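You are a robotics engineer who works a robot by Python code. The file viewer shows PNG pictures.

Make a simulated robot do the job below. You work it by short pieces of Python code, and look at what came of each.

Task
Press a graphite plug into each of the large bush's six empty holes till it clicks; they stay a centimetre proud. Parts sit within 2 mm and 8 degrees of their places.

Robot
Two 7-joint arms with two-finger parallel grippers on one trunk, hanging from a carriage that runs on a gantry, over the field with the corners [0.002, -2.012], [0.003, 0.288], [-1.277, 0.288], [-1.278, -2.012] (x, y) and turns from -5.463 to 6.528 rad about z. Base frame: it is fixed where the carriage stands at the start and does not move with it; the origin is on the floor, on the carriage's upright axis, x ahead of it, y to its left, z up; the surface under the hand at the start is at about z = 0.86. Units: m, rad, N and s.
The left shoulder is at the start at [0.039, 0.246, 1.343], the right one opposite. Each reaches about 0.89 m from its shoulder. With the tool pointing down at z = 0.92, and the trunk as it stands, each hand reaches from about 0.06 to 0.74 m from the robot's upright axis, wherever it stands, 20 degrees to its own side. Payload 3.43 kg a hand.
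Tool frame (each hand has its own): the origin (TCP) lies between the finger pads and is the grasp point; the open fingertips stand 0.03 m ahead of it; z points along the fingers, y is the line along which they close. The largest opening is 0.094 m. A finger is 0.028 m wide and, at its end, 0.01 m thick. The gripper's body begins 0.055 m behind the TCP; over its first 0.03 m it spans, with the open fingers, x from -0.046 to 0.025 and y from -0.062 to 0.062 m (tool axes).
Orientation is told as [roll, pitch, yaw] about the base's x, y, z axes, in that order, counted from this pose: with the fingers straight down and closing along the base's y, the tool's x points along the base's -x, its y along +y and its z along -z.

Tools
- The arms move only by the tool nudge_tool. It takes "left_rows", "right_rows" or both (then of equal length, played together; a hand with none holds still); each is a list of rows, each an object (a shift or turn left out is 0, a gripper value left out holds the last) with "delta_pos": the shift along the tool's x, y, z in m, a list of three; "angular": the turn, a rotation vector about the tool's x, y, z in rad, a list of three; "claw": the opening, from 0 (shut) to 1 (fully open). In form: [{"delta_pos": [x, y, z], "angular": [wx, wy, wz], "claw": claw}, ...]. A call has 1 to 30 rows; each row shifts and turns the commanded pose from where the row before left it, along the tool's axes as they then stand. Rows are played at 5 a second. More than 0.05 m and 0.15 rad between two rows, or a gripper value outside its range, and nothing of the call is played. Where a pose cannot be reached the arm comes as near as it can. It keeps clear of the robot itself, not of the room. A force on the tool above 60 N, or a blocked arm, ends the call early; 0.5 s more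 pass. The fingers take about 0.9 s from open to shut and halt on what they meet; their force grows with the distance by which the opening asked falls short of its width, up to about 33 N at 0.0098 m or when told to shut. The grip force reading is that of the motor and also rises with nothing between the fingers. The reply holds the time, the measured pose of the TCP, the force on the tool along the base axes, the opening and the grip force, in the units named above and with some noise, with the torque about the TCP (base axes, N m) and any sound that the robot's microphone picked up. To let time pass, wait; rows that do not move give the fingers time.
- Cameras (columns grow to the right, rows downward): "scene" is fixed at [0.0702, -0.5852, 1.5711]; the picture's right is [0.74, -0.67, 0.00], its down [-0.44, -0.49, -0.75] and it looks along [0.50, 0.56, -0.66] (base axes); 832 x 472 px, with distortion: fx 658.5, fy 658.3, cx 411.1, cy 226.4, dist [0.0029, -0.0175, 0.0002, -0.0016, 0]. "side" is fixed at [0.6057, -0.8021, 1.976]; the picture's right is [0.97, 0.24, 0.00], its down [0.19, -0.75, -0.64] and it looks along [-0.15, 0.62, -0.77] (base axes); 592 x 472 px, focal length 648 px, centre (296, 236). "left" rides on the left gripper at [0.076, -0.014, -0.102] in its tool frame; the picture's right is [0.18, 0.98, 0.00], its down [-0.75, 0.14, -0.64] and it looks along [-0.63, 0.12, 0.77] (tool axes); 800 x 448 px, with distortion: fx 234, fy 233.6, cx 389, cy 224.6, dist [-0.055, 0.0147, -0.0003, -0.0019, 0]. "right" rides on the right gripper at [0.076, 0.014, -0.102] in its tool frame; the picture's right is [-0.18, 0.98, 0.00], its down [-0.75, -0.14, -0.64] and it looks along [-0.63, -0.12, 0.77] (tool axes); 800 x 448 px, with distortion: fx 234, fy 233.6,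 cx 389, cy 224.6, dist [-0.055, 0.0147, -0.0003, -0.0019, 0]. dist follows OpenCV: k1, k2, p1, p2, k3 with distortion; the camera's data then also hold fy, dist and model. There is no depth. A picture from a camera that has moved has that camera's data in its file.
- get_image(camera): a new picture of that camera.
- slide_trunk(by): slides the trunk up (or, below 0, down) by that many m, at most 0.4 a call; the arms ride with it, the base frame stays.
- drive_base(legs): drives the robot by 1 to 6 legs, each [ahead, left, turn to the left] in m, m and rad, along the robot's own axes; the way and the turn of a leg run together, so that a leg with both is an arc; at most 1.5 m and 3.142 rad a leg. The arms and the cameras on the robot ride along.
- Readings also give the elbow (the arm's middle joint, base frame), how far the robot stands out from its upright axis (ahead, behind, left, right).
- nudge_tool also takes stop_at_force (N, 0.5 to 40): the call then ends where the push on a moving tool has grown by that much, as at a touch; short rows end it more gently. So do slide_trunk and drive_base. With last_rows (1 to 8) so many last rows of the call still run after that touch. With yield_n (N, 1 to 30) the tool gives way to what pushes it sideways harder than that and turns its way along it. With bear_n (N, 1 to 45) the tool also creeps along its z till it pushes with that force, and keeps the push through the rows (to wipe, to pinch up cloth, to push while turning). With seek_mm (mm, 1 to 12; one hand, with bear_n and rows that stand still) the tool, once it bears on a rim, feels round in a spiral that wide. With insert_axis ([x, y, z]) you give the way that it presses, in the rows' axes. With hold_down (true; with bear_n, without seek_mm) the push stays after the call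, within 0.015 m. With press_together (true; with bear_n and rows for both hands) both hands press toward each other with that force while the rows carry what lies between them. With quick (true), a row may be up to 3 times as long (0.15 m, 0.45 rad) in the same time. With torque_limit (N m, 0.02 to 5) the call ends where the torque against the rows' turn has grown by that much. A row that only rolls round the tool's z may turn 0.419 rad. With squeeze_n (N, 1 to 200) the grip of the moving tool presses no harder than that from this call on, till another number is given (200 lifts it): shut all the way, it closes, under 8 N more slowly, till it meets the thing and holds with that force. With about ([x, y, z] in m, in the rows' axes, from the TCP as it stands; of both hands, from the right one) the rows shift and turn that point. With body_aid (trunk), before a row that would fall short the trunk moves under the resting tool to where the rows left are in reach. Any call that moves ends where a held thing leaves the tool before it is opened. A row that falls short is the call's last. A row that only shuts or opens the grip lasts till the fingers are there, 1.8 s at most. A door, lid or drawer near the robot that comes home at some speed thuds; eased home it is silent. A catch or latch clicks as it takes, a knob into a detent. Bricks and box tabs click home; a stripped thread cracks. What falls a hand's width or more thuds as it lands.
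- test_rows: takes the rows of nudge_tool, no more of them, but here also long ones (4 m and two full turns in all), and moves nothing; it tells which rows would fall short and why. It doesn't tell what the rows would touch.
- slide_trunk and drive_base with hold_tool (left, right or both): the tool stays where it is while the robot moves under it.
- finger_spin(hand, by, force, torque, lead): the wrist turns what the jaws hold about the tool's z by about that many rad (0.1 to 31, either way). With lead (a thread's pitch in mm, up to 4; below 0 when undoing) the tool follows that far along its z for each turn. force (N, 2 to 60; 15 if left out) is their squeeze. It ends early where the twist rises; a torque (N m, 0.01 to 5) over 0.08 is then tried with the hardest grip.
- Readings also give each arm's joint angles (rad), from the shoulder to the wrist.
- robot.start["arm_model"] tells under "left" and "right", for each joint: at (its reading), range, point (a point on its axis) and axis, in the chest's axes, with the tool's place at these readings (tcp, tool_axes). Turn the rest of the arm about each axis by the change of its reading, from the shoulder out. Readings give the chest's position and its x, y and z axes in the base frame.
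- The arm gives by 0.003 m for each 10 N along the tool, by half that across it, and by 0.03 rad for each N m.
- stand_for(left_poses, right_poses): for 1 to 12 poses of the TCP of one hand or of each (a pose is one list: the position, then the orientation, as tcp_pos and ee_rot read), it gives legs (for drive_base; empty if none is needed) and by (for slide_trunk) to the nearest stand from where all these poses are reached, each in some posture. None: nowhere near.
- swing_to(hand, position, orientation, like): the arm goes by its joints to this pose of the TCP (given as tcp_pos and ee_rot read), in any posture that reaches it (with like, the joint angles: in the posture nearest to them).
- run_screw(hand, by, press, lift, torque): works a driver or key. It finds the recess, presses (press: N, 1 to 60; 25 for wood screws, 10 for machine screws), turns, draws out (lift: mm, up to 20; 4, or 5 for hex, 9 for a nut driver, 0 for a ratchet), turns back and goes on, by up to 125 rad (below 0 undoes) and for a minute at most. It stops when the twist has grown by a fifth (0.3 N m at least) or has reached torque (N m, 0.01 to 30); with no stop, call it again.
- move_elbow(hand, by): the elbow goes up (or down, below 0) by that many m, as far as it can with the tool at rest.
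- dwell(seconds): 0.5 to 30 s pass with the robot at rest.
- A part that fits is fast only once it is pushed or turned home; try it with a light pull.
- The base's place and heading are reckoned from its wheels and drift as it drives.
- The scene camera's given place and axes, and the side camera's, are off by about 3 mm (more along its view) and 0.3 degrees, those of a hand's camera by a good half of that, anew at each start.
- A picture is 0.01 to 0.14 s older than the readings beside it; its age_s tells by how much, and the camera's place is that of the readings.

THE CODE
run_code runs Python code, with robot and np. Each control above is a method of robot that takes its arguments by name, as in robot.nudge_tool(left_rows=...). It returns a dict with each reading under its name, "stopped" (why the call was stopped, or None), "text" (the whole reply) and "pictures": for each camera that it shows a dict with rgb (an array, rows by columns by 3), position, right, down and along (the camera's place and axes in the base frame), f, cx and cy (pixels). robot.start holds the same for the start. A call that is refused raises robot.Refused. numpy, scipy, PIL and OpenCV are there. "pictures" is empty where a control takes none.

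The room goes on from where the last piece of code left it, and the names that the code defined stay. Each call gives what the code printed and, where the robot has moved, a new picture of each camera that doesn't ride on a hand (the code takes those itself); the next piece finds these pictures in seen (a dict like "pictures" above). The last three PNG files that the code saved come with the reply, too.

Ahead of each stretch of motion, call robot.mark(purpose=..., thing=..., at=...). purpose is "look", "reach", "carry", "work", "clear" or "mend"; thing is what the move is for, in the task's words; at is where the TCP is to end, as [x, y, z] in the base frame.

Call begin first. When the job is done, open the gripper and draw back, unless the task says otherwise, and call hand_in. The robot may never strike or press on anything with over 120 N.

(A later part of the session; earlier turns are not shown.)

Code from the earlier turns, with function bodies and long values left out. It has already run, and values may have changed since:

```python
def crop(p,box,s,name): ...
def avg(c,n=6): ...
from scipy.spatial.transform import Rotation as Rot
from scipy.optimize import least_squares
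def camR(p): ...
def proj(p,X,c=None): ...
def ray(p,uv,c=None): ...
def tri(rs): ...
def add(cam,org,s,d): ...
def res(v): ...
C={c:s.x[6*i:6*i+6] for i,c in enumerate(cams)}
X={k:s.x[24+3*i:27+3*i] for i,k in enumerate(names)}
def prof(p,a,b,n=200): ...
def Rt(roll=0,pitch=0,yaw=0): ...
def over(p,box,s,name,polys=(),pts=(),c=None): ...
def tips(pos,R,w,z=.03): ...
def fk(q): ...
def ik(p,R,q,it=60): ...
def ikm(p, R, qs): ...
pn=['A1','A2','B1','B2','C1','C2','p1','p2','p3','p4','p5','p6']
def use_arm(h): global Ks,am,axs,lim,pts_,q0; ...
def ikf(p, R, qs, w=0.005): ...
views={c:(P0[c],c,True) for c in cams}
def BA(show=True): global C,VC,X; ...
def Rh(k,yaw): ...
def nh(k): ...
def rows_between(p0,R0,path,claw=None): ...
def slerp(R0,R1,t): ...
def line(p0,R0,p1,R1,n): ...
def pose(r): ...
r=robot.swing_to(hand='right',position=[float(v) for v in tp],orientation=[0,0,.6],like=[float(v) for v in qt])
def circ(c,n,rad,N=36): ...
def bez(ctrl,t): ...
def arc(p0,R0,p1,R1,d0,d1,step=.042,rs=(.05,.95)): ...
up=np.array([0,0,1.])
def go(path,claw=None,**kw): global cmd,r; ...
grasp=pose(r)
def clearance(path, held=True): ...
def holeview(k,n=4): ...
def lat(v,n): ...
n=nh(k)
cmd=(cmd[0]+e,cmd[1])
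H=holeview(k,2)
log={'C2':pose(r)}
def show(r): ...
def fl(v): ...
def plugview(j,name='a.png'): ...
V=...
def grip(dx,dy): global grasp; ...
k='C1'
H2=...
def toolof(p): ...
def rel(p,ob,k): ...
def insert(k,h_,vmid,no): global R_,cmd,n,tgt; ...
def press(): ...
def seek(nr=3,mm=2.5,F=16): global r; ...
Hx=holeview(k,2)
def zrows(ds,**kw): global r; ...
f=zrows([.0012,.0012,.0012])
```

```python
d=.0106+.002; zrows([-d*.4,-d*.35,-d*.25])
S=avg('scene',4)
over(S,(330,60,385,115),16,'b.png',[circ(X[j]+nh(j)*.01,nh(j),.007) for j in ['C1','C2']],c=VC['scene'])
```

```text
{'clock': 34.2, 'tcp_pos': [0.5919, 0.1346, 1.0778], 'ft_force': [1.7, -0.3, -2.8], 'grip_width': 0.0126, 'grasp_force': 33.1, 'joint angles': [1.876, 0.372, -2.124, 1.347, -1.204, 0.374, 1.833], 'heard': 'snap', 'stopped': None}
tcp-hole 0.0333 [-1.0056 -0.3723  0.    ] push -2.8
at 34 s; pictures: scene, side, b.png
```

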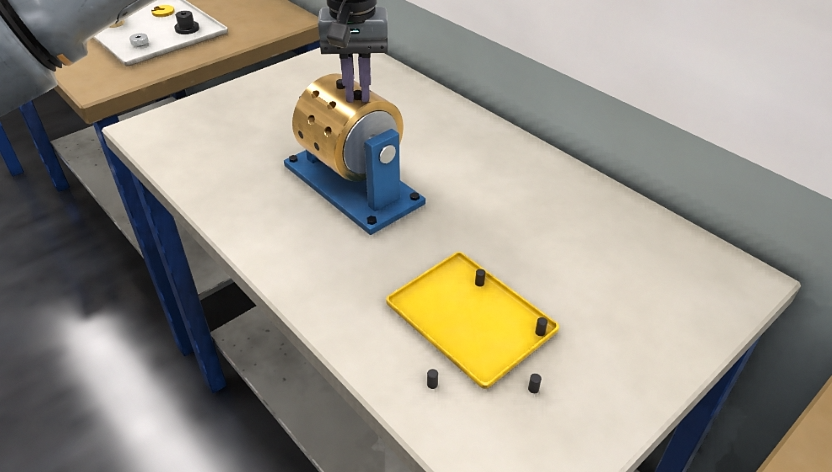

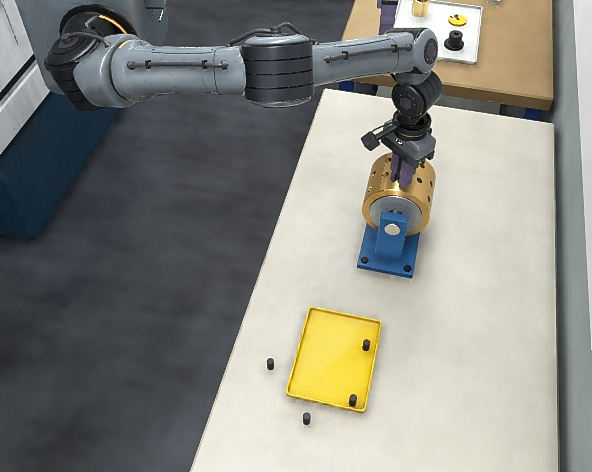

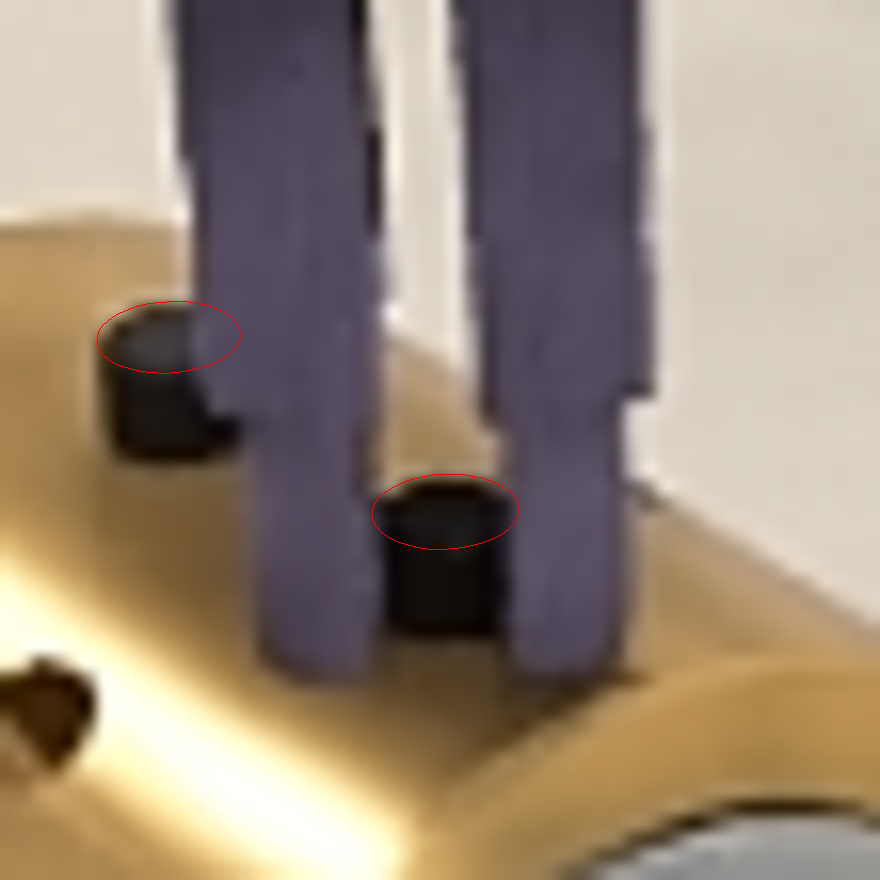

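```python
def fetch(j,no,lead=.0028,d0=.10,d1=.20,rs=(.05,.95),yaw=.6):
    global cmd,V
    log[k]=pose(r); pp,R=pose(r); cmd=(pp+n*lead,R)
    g=X[j]+[0,0,.0238]
    path=arc(*cmd,g,Rt(0,0,yaw),n*d0,up*d1,rs=rs); cl=clearance(path,False); print(cl)
    t=robot.test_rows(right_rows=rows_between(*cmd,path))['text']; print(t)
    if 'every row' in t and cl[1:].min()>18:
        robot.mark(purpose='clear',thing='graphite plug %d'%(no-1),at=fl(cmd[0]))
        go([cmd],.32)
        robot.mark(purpose='reach',thing='graphite plug %d'%no,at=fl(g))
        go(path,.32)
        V=plugview(j); print('tool',toolof(V)[0]-g)
        crop(avg('side',3),(355,140,445,240),9,'b.png')
fetch('p5',3)
```

```text
[ 10.  33.  41.  53.  82.  96. 113. 120. 120. 125. 129. 130.]
every row is in reach
{'clock': 34.9, 'tcp_pos': [0.5911, 0.1341, 1.0804], 'ft_force': [-0.6, -1.1, 0.0], 'grip_width': 0.0303, 'grasp_force': 0.0, 'joint angles': [1.878, 0.372, -2.124, 1.347, -1.206, 0.375, 1.831], 'heard': 'pop', 'stopped': None}
err [-0.8 -0.5 -0.2] [0. 0. 0.]
{'clock': 37.8, 'tcp_pos': [0.5836, -0.1484, 0.9077], 'ft_force': [0.1, 0.7, 0.3], 'grip_width': 0.0303, 'grasp_force': 0.1, 'joint angles': [1.578, 0.873, -2.196, 1.255, -0.977, 0.183, 1.606], 'stopped': None}
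err [-1.5372  0.2399 -1.375 ] [-0.0028  0.0005 -0.004 ]
tool [-0.0025 -0.0013 -0.0002]
at 38 s; pictures: scene, side, a.png, b.png
```

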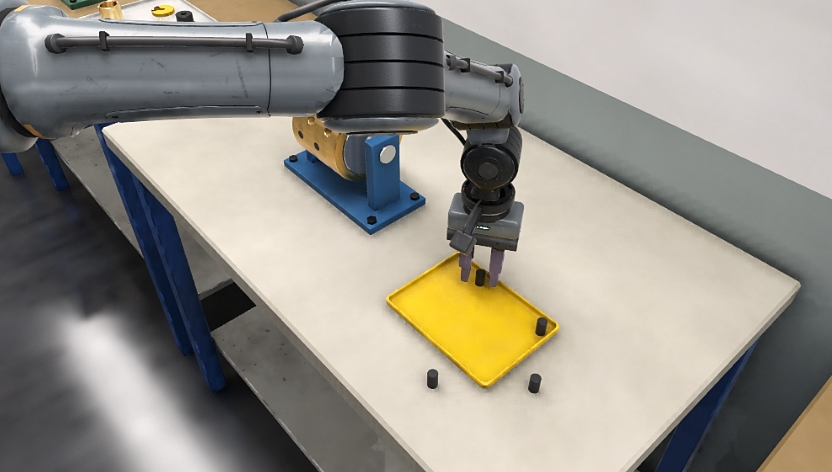

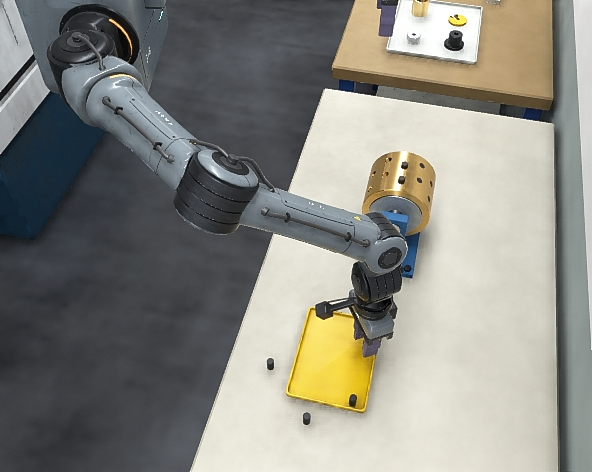

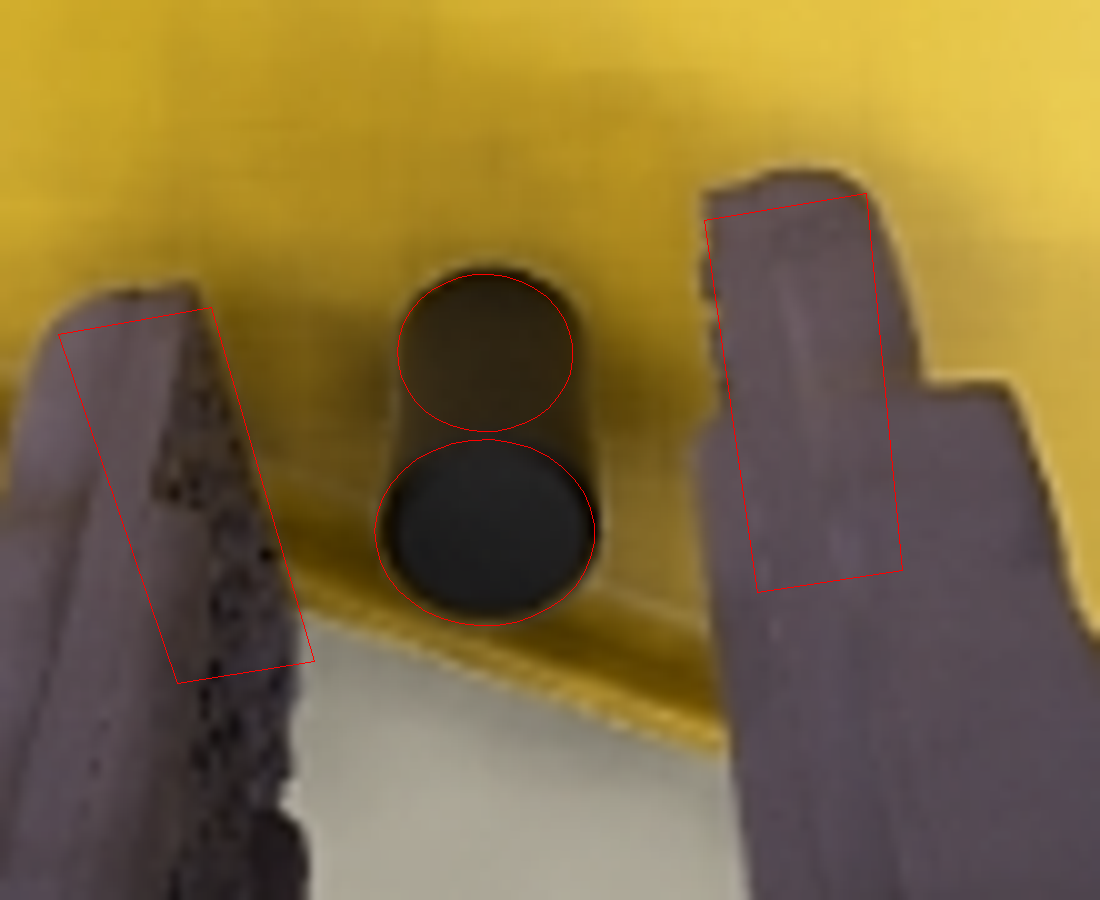

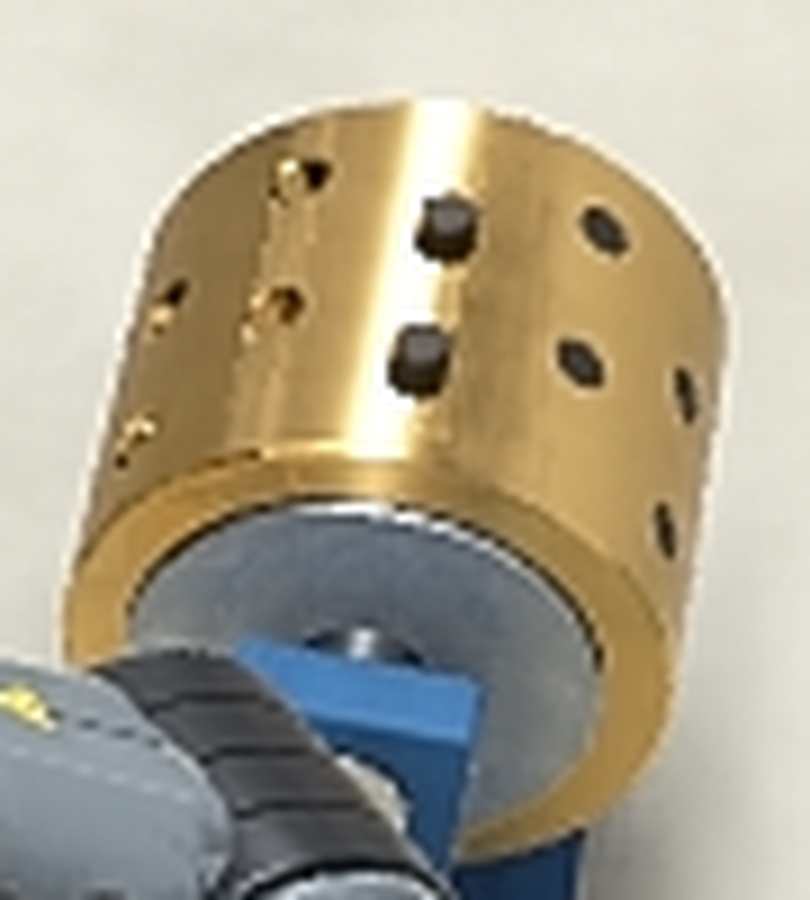

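```python
def grip(dx,dy,dz=0):
    global grasp
    g2=cmd[0]+cmd[1]@np.array([dx,dy,dz])
    go([(g2,cmd[1])]*2,claw=[.27,0]); grasp=pose(r)
    return r['right_grip_width']>.011 and r['right_grasp_force']>25
def plan_carry(k,d0=.20,d1=.10,rs=(.05,.95),yaw=.9,h=.075):
    path=arc(*cmd,X[k]+nh(k)*h,Rh(k,yaw),up*d0 if np.ndim(d0)==0 else d0,nh(k)*d1,rs=rs); cl=clearance(path); print(cl)
    t=robot.test_rows(right_rows=rows_between(*cmd,path))['text']; print(t)
    return path if 'every row' in t and cl[:-1].min()>22 else None
def holeview(k,n=4):
    p=avg('right',n)
    hl=[circ(X[j],nh(j),.0078) for j in pn[:6]]
    over(p,(290,70,510,250),6,'a.png',hl,c=C['right'])
    crop(p,(290,70,510,250),6,'b.png')
    return p
k='B1'
if plan_carry(k) and grip(-.0016,.0009,-.0011):
    path=plan_carry(k)
    robot.mark(purpose='carry',thing='graphite plug 3',at=fl(X[k]+nh(k)*.05))
    go(path,0); H3=holeview(k)
```

```text
[129. 125. 118. 116. 114. 100.  88.  70.  59.  52.  50.  32.  18.]
every row is in reach
{'clock': 38.6, 'tcp_pos': [0.5825, -0.1463, 0.9098], 'ft_force': [-0.1, -0.2, -0.1], 'grip_width': 0.0125, 'grasp_force': 33.3, 'joint angles': [1.578, 0.869, -2.194, 1.255, -0.979, 0.183, 1.607], 'stopped': None}
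err [-3.4496  0.6937 -0.375 ] [-0.0028  0.0005 -0.004 ]
[128. 123. 117. 115. 113.  99.  88.  70.  58.  52.  51.  32.  18.]
every row is in reach
{'clock': 41.6, 'tcp_pos': [0.519, 0.1549, 1.0985], 'ft_force': [-0.4, -1.5, -0.2], 'grip_width': 0.0125, 'grasp_force': 33.0, 'joint angles': [1.95, 0.473, -2.049, 2.007, -1.22, -0.342, 2.358], 'stopped': None}
err [-1.1737 -2.2251 -2.1129] [ 0.0018 -0.0027  0.0019]
at 42 s; pictures: scene, side, a.png, b.png
```

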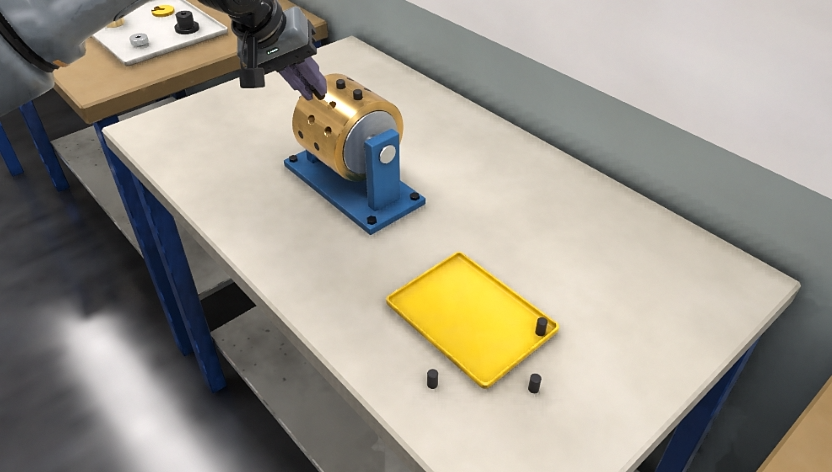

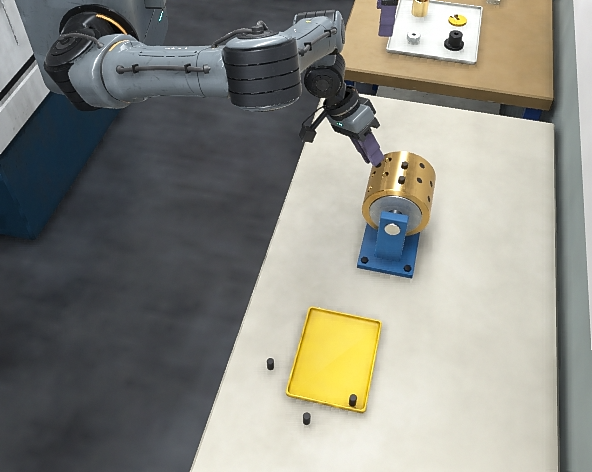

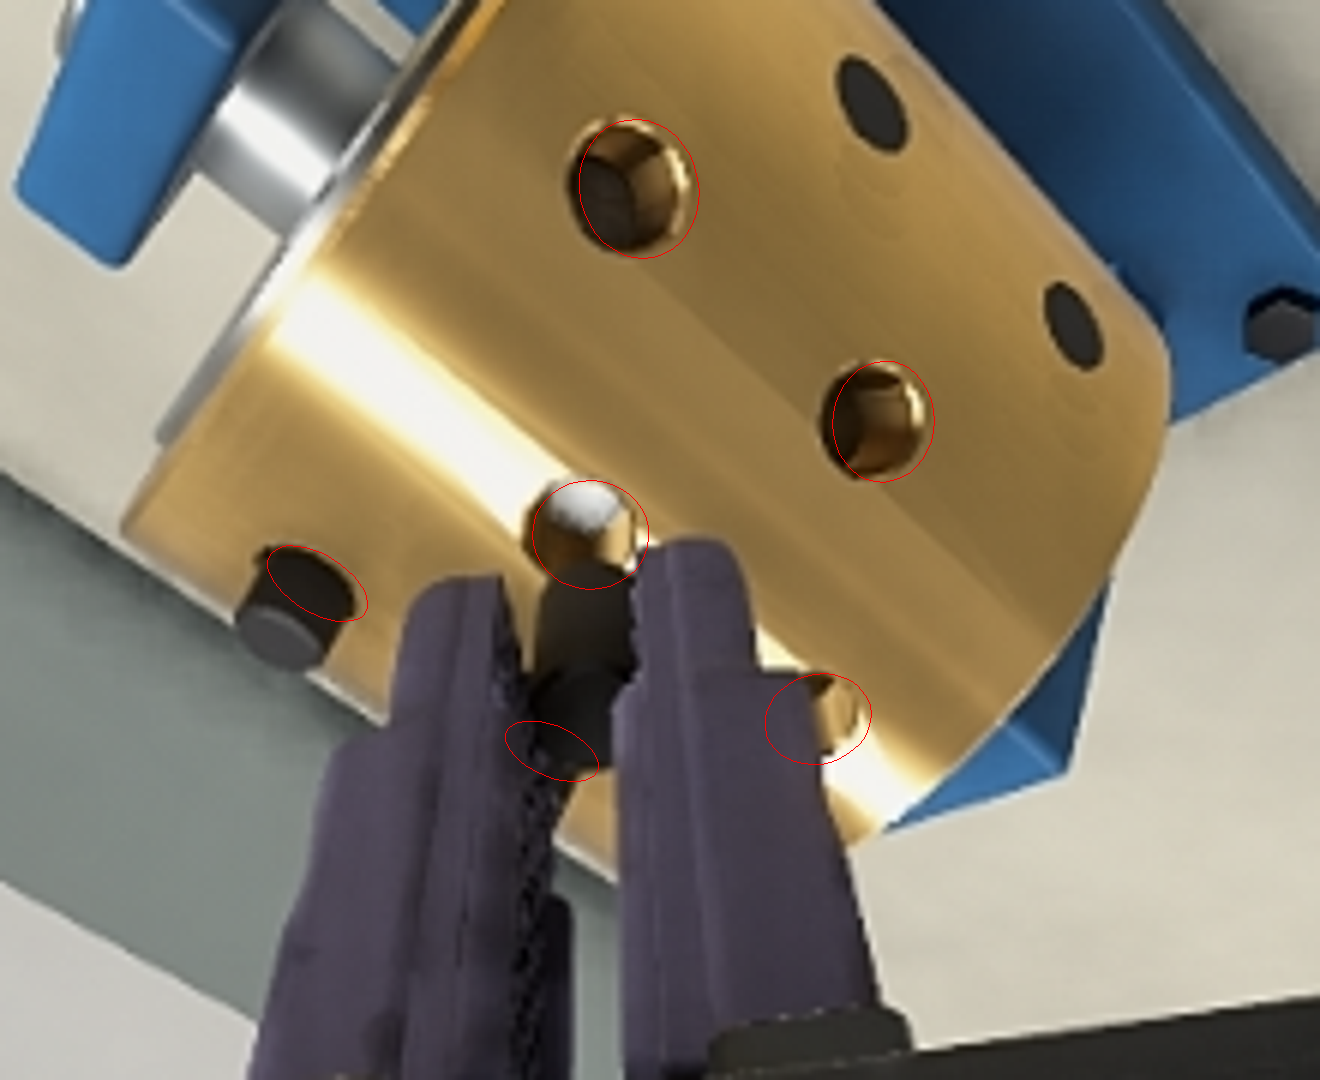

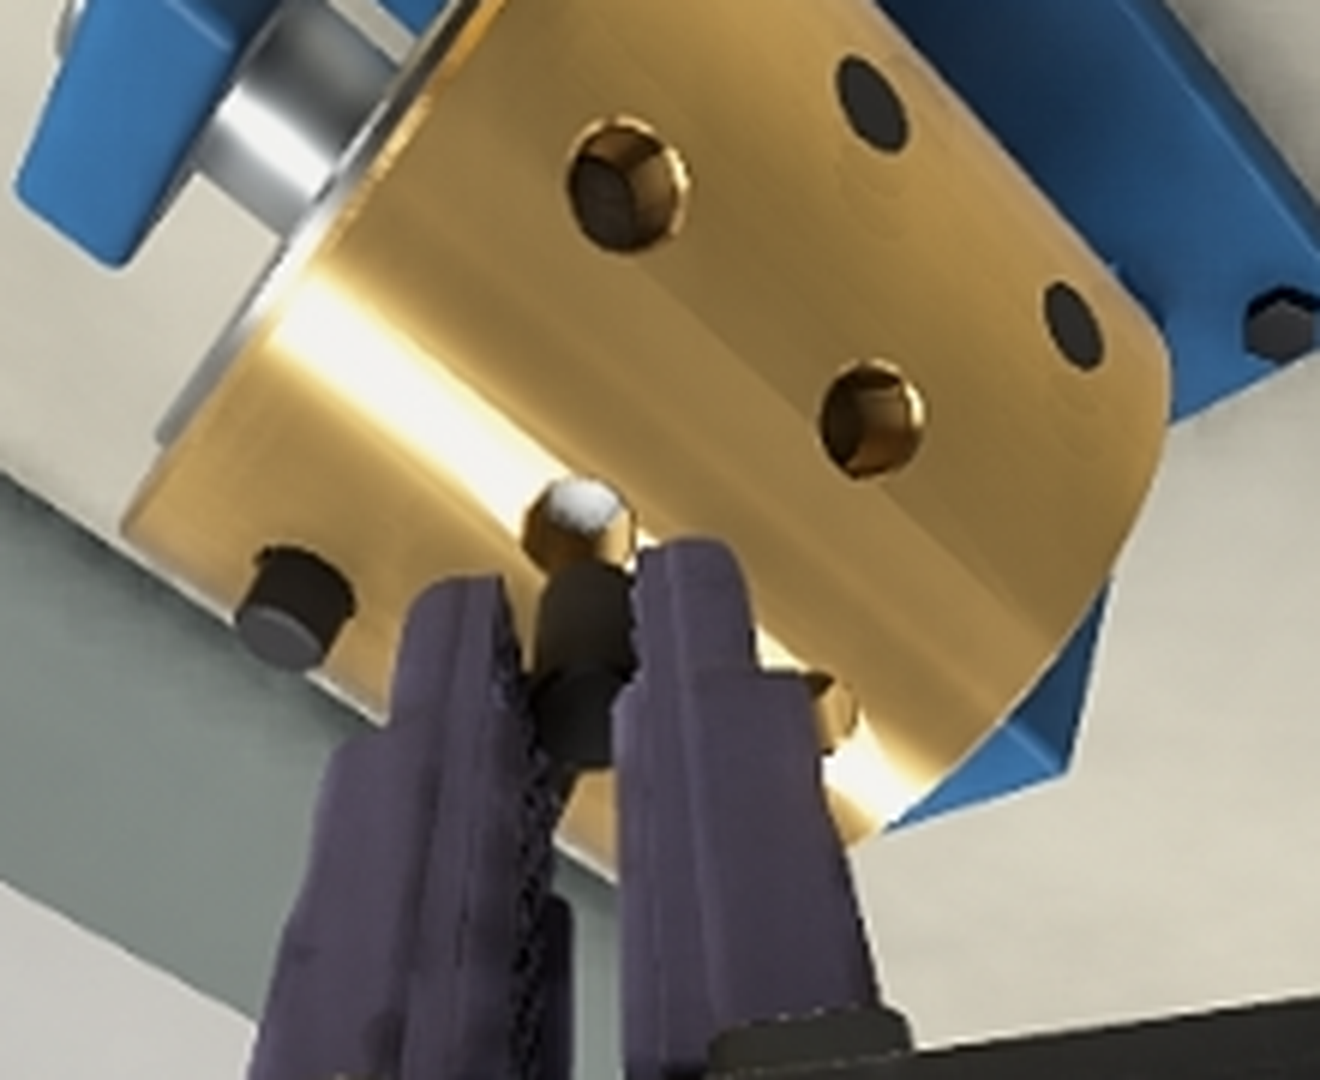

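```python
views['h3']=(H3,'right',False); ob3=dict(A1=(629,184),A2=(873,418),B1=(581,531),Z1=(872,104),Z2=(1074,326))
add('h3',(290,70),6,ob3); add('h3',(290,70),6,dict(b3=(1283,329)))
views['h2']=(H2,'right',False); add('h2',(290,70),6,dict(C1=(598,511),B1=(887,400),B2=(1083,592),A1=(884,94),A2=(1082,312)))
views['h1b']=(H,'right',False); add('h1b',(290,70),6,dict(C1=(258,409),B1=(661,254),B2=(952,531),A2=(949,150)))
Xold=dict(X); BA(False)
rowi=dict(D=-1,C=0,B=1,A=2,Z=3,Y=4)
def hm(v,j):
    i=rowi[j[0]]; a=v[5]+i*np.pi/6; y=v[6]*((j[1]=='2')+.5*(i%2))
    return v[:3]+Rot.from_euler('z',v[3]).apply([-v[4]*np.sin(a),y,v[4]*np.cos(a)])
hs=[a+b for a in 'DCBAZ' for b in '12']
s=least_squares(lambda v:np.concatenate([hm(v,j)-X[j] for j in hs])*1000,[.593,.135,.974,0,.07,0,.044]); print(s.x,s.fun.reshape(-1,3).round(2).tolist())
for j in hs+['Y1','Y2']: X[j]=hm(s.x,j)
print({j:((X[j]-Xold[j])*1000).round(1).tolist() for j in pn})
def intool(p,uv,z):
    t,d=ray(p,uv,C['right']); pp,R=toolof(p); t=R.T@(t-pp); d=R.T@d; return t+d*(z-t[2])/d[2]
for u in [(500,575),(637,548),(593,716)]: print(intool(H3,np.array(u)/6+[290,70],.031 if u[1]<600 else .024))
print(rel(H,dict(C1=(258,409),B1=(661,254),B2=(952,531),A2=(949,150)),'C2'))
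print(rel(Hx,dict(B1=(948,546),A1=(945,169)),'C1'))
h_,n_=rel(H3,ob3,'B1'); print(h_)
```

```text
chi2 71.12416372521812 176 drift [ 0.0004  0.0002 -0.0005] right [ 0.0005  0.0009 -0.0015 -0.0041 -0.0012  0.0046]
[ 0.5935  0.1346  0.9756 -0.      0.07   -0.0013  0.0442] [[-0.18, 0.14, -0.34], [-0.07, -0.08, -0.13], [0.02, 0.01, 0.3], [-0.24, -0.03, 0.38], [0.28, -0.06, -0.1], [0.27, 0.02, -0.15], [-0.02, -0.09, 0.2], [-0.17, -0.07, 0.39], [0.06, 0.09, -0.39], [0.06, 0.07, -0.16]]
{'A1': [0.6, -0.5, 0.8], 'A2': [0.5, -0.5, 1.1], 'B1': [0.9, -0.5, 0.5], 'B2': [0.9, -0.4, 0.5], 'C1': [0.6, -0.4, 1.0], 'C2': [0.4, -0.5, 1.1], 'p1': [0.6, -0.1, 0.8], 'p2': [0.6, -0.1, 0.8], 'p3': [0.5, -0.0, 0.8], 'p4': [0.4, -0.1, 0.8], 'p5': [0.5, -0.2, 0.8], 'p6': [0.5, -0.2, 0.8]}
[ 0.0134 -0.007   0.031 ]
[0.0137 0.0075 0.031 ]
[-0.001   0.0001  0.024 ]
shift [-0.7045 -0.1528 -0.0942] res [ 0.1  0.2 -0.7  0.4 -0.8 -0.1  1.4 -0.4] tool [0.5925 0.1775 1.0798] axis err [-0.0027 -0.0005 -1.    ]
(array([-0.0009,  0.0005,  0.0344]), array([-0.0027, -0.0005, -1.    ]))
shift [-1.3273  1.3915 -0.0669] res [-0.7  0.9  0.2 -0.8] tool [0.5905 0.134  1.0787] axis err [ 0.0015  0.0024 -1.    ]
(array([-0.0026, -0.0002,  0.0333]), array([ 0.0015,  0.0024, -1.    ]))
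shift [ 0.4152 -0.5988 -0.0338] res [-0.6  0.5  0.1  0.5 -0.7  0.2  0.7 -0.5  0.8 -0.4] tool [0.519  0.1553 1.0987] axis err [-0.0016 -0.0021 -1.    ]
[-0.0026 -0.002   0.0742]
at 42 s; pictures: none, as the robot has not moved
```

```python
ref=np.array([-.00095,.0002])
def trows(ds,claw=0,**kw):
    global r
    r=robot.nudge_tool(right_rows=[{'delta_pos':fl(d),'claw':claw} for d in ds],**kw); show(r)
    f=np.array(r['right_ft_force'])@n; print('tcp-hole',round((pose(r)[0]-X[k])@n,4),lat(pose(r)[0]-X[k],n)*1000,'push',round(f,1),'Ftool',(pose(r)[1].T@np.array(r['right_ft_force'])).round(1)); return f
def tomouth(h_,vmid):
    global off,n
    n=nh(k); off=np.array([ref[0]-(vmid-666)*.000115,ref[1],.0515]); d=h_-off; print('move',d*1000)
    trows([d*[a,a,b] for a,b in ((.6,.3),(.4,.4),(0,.22),(0,.08))])
tomouth(h_,665)
Hm=holeview(k,3)
```

```text
move [-1.7208 -2.1921 22.7025]
{'clock': 42.8, 'tcp_pos': [0.5321, 0.1557, 1.0805], 'ft_force': [0.2, 0.2, 0.1], 'grip_width': 0.0125, 'grasp_force': 33.4, 'joint angles': [1.906, 0.471, -2.068, 1.95, -1.18, -0.37, 2.306], 'stopped': None}
tcp-hole 0.0516 [-0.6547 -0.9627 -0.378 ] push -0.0 Ftool [-0.3 -0.1  0. ]
at 43 s; pictures: scene, side, a.png, b.png
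```

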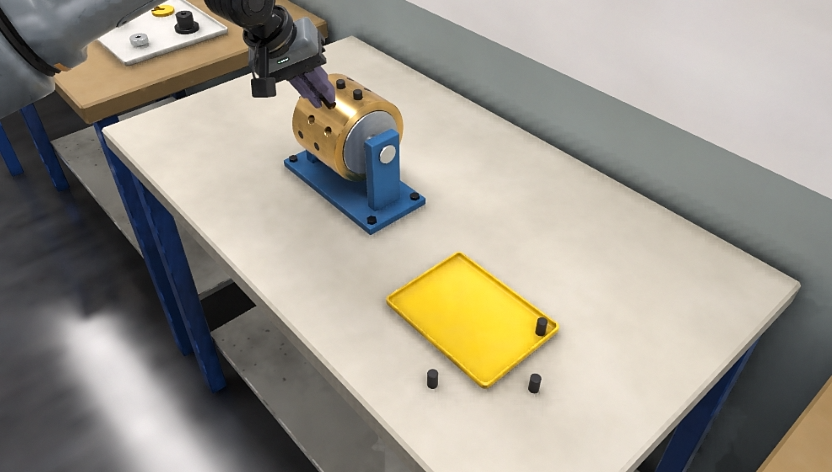

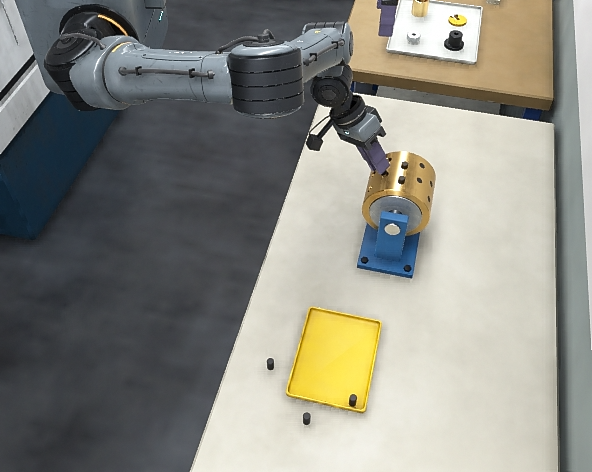

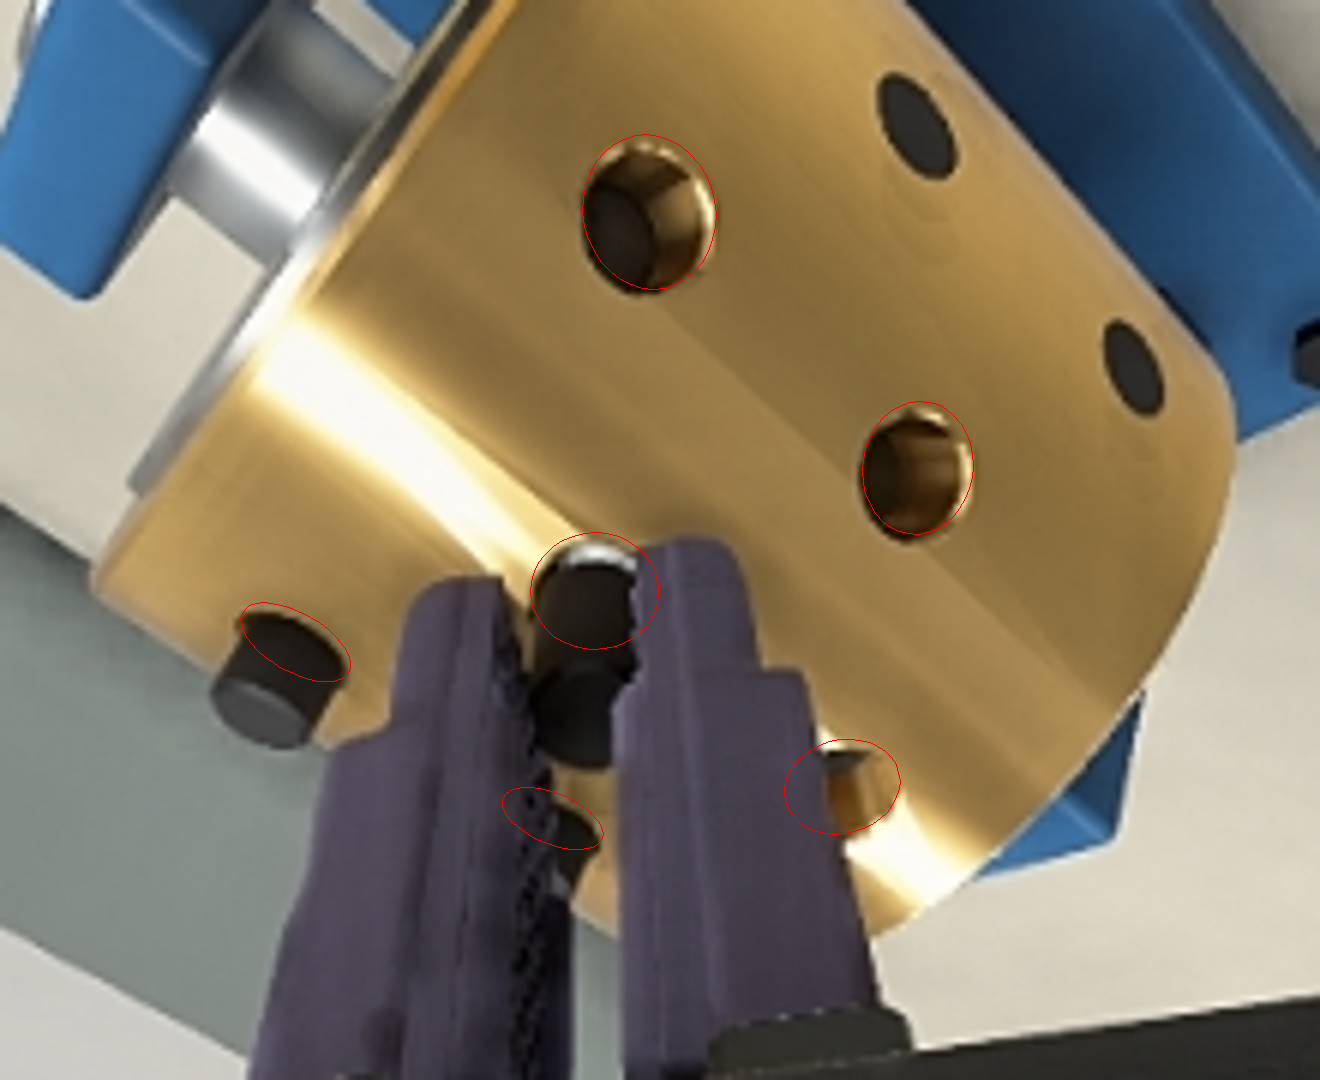

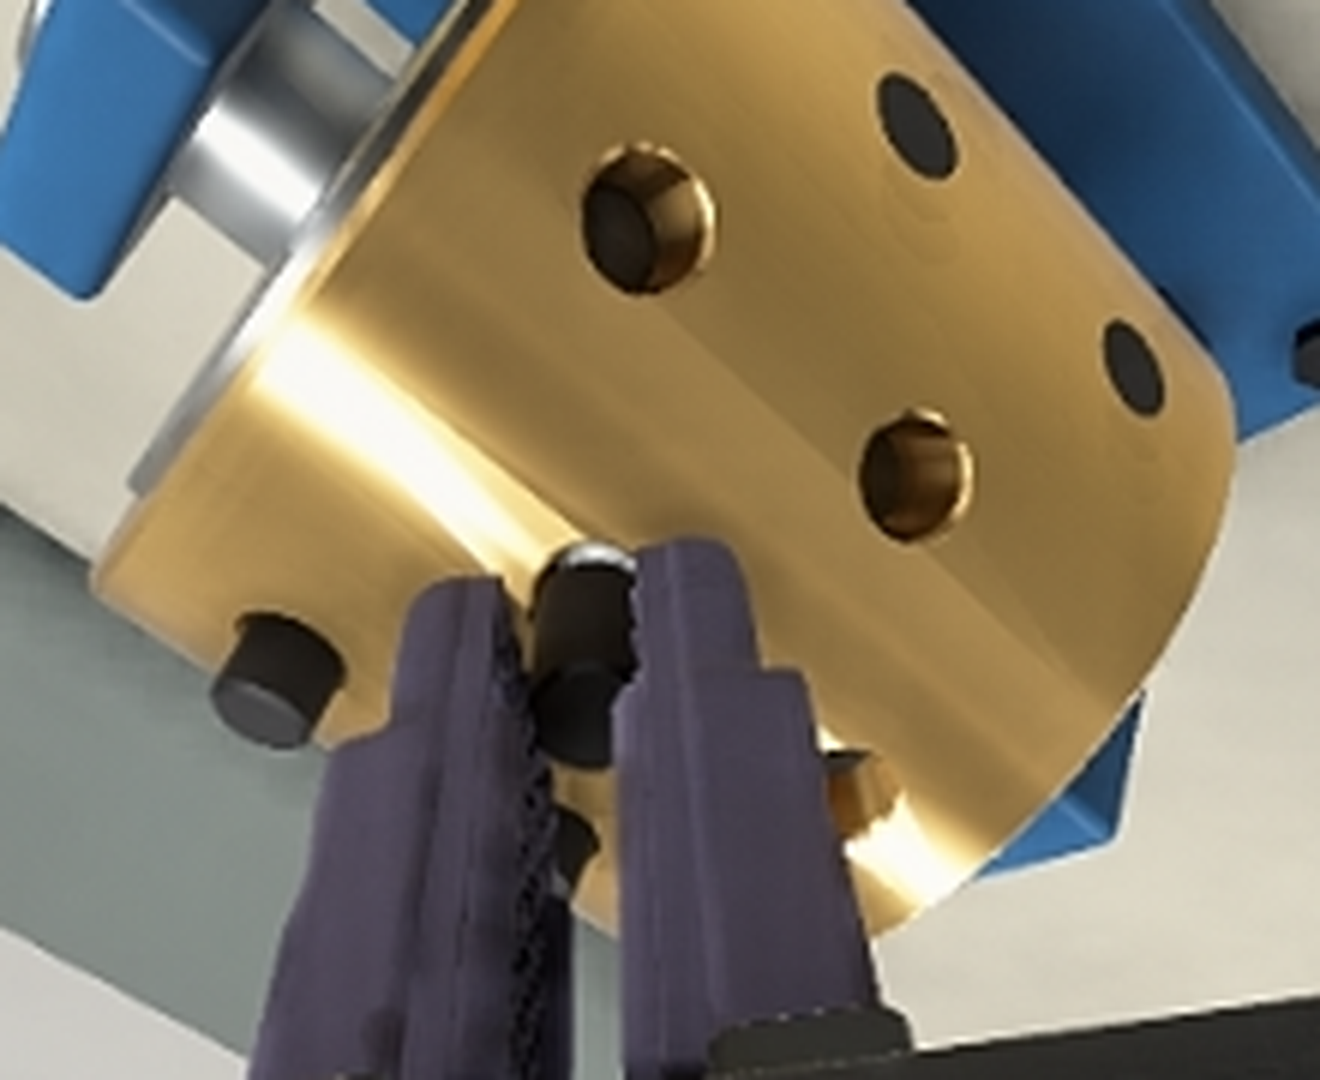

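```python
h_,n_=rel(Hm,dict(A1=(649,218),A2=(917,475),Z1=(918,126),Z2=(1134,367)),'B1'); print(h_)
def feed(h_,no):
    d=h_-off; print('rest',d*1000)
    robot.mark(purpose='work',thing='graphite plug %d'%no,at=fl(X[k]+n*.032))
    tot=h_[2]-.0335; e=(tot-.0055)/4
    f=trows([[d[0],d[1],.0005],[0,0,.0008],[0,0,.0017],[0,0,.0025]]+[[0,0,e]]*4,stop_at_force=8)
    return not r['stopped']
def Z(ds): return [[0,0,d] for d in ds]
if feed(h_,3):
    f=trows(Z([.002,.002,.002,.0015,.001]),stop_at_force=30)
Hx=holeview(k,2)
```

```text
shift [0.3991 0.3466 0.3786] res [ 0.3  0.7  0.2 -0.5 -0.2 -0.2 -0.3 -0.4] tool [0.5315 0.1553 1.0816] axis err [-0.0036  0.     -1.    ]
[-0.0019  0.0001  0.0527]
rest [-1.0383 -0.126   1.2126]
{'clock': 44.6, 'tcp_pos': [0.5359, 0.1559, 1.0771], 'ft_force': [0.5, -0.2, -1.1], 'grip_width': 0.0125, 'grasp_force': 33.0, 'joint angles': [1.895, 0.469, -2.068, 1.934, -1.175, -0.374, 2.292], 'stopped': "stopped in row 6 (right hand): the force on the tool changed by as much as was asked; the commanded pose now lies on the row's line, as far along as the tool got"}
  >> stopped in row 6 (right hand): the force on the tool changed by as much as was asked; the commanded pose now lies on the row's line, as far along as the tool got
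tcp-hole 0.0468 [ 0.7231 -0.7627  0.4175] push -1.2 Ftool [ 0.2 -0.   1.2]
at 45 s; pictures: scene, side, a.png, b.png
```

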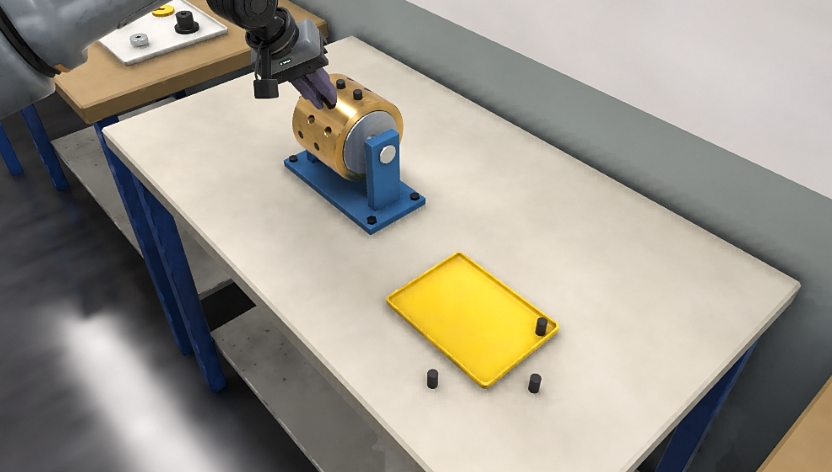

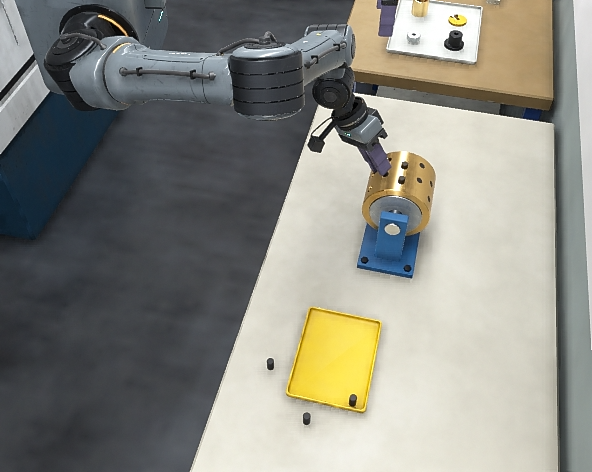

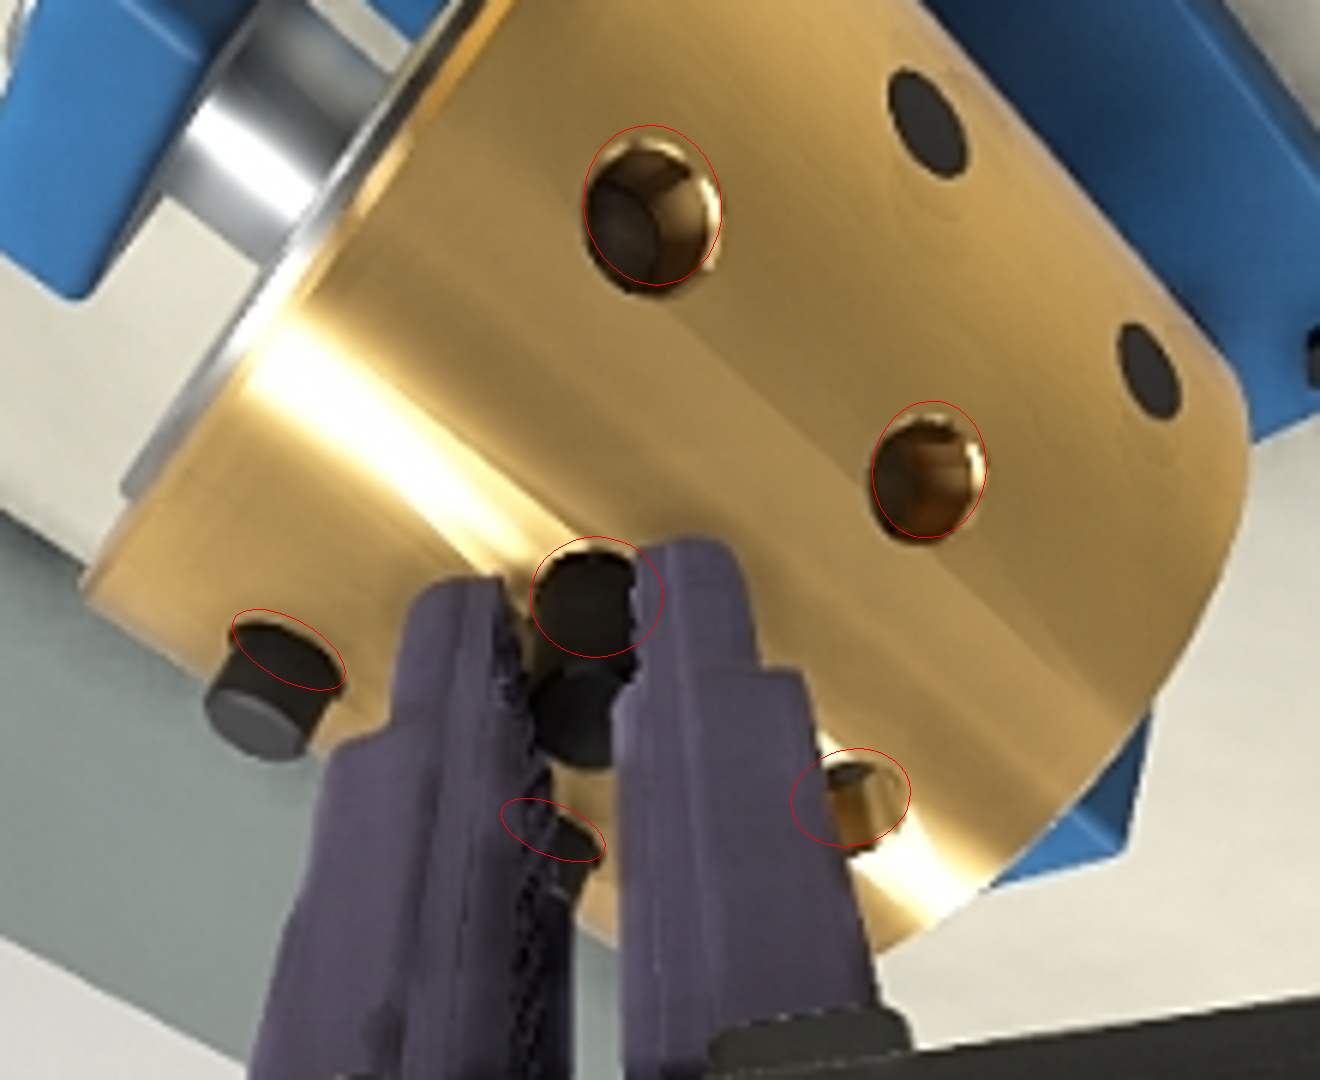

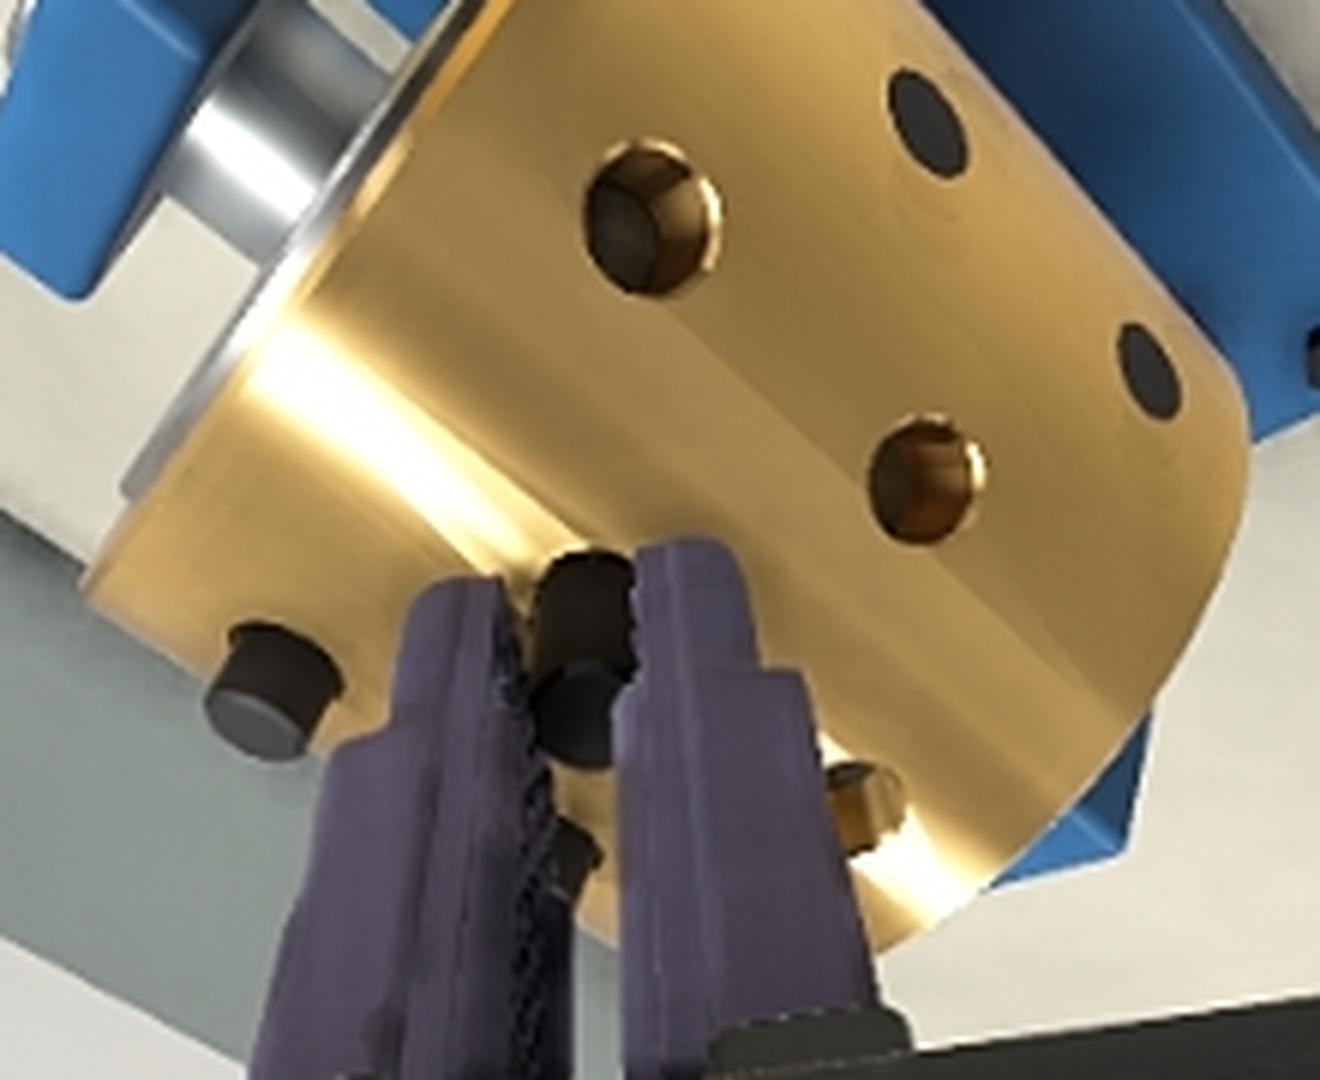

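```python
print(rel(Hx,dict(A1=(654,217),A2=(929,478),Z1=(929,123),Z2=(1150,372)),'B1'))
seek(F=18)
Hx=holeview(k,2)
```

```text
shift [0.7495 0.8035 0.4463] res [ 0.   0.5  0.1  1.   0.  -0.5 -0.2 -1.4] tool [0.5356 0.1565 1.0779] axis err [-0.0009 -0.0001 -1.    ]
(array([-0.0006,  0.0006,  0.0476]), array([-0.0009, -0.0001, -1.    ]))
{'clock': 47.2, 'tcp_pos': [0.5416, 0.1563, 1.0654], 'ft_force': [-2.2, -2.5, 1.1], 'grip_width': 0.0125, 'grasp_force': 33.4, 'joint angles': [1.866, 0.466, -2.073, 1.902, -1.154, -0.391, 2.264], 'heard': 'snap', 'stopped': 'stopped in row 3 (right hand): it sank and bears again, or is held from two sides; the commanded pose is now the measured one'}
  >> the right tool went since the first touch: [0.0005, -0.0001, -0.0007]
  >> stopped in row 3 (right hand): it sank and bears again, or is held from two sides; the commanded pose is now the measured one
tcp-hole 0.033774714652925926 [-0.0682 -0.3627 -0.0394] push 2.0526279441628823
at 47 s; pictures: scene, side, a.png, b.png
```

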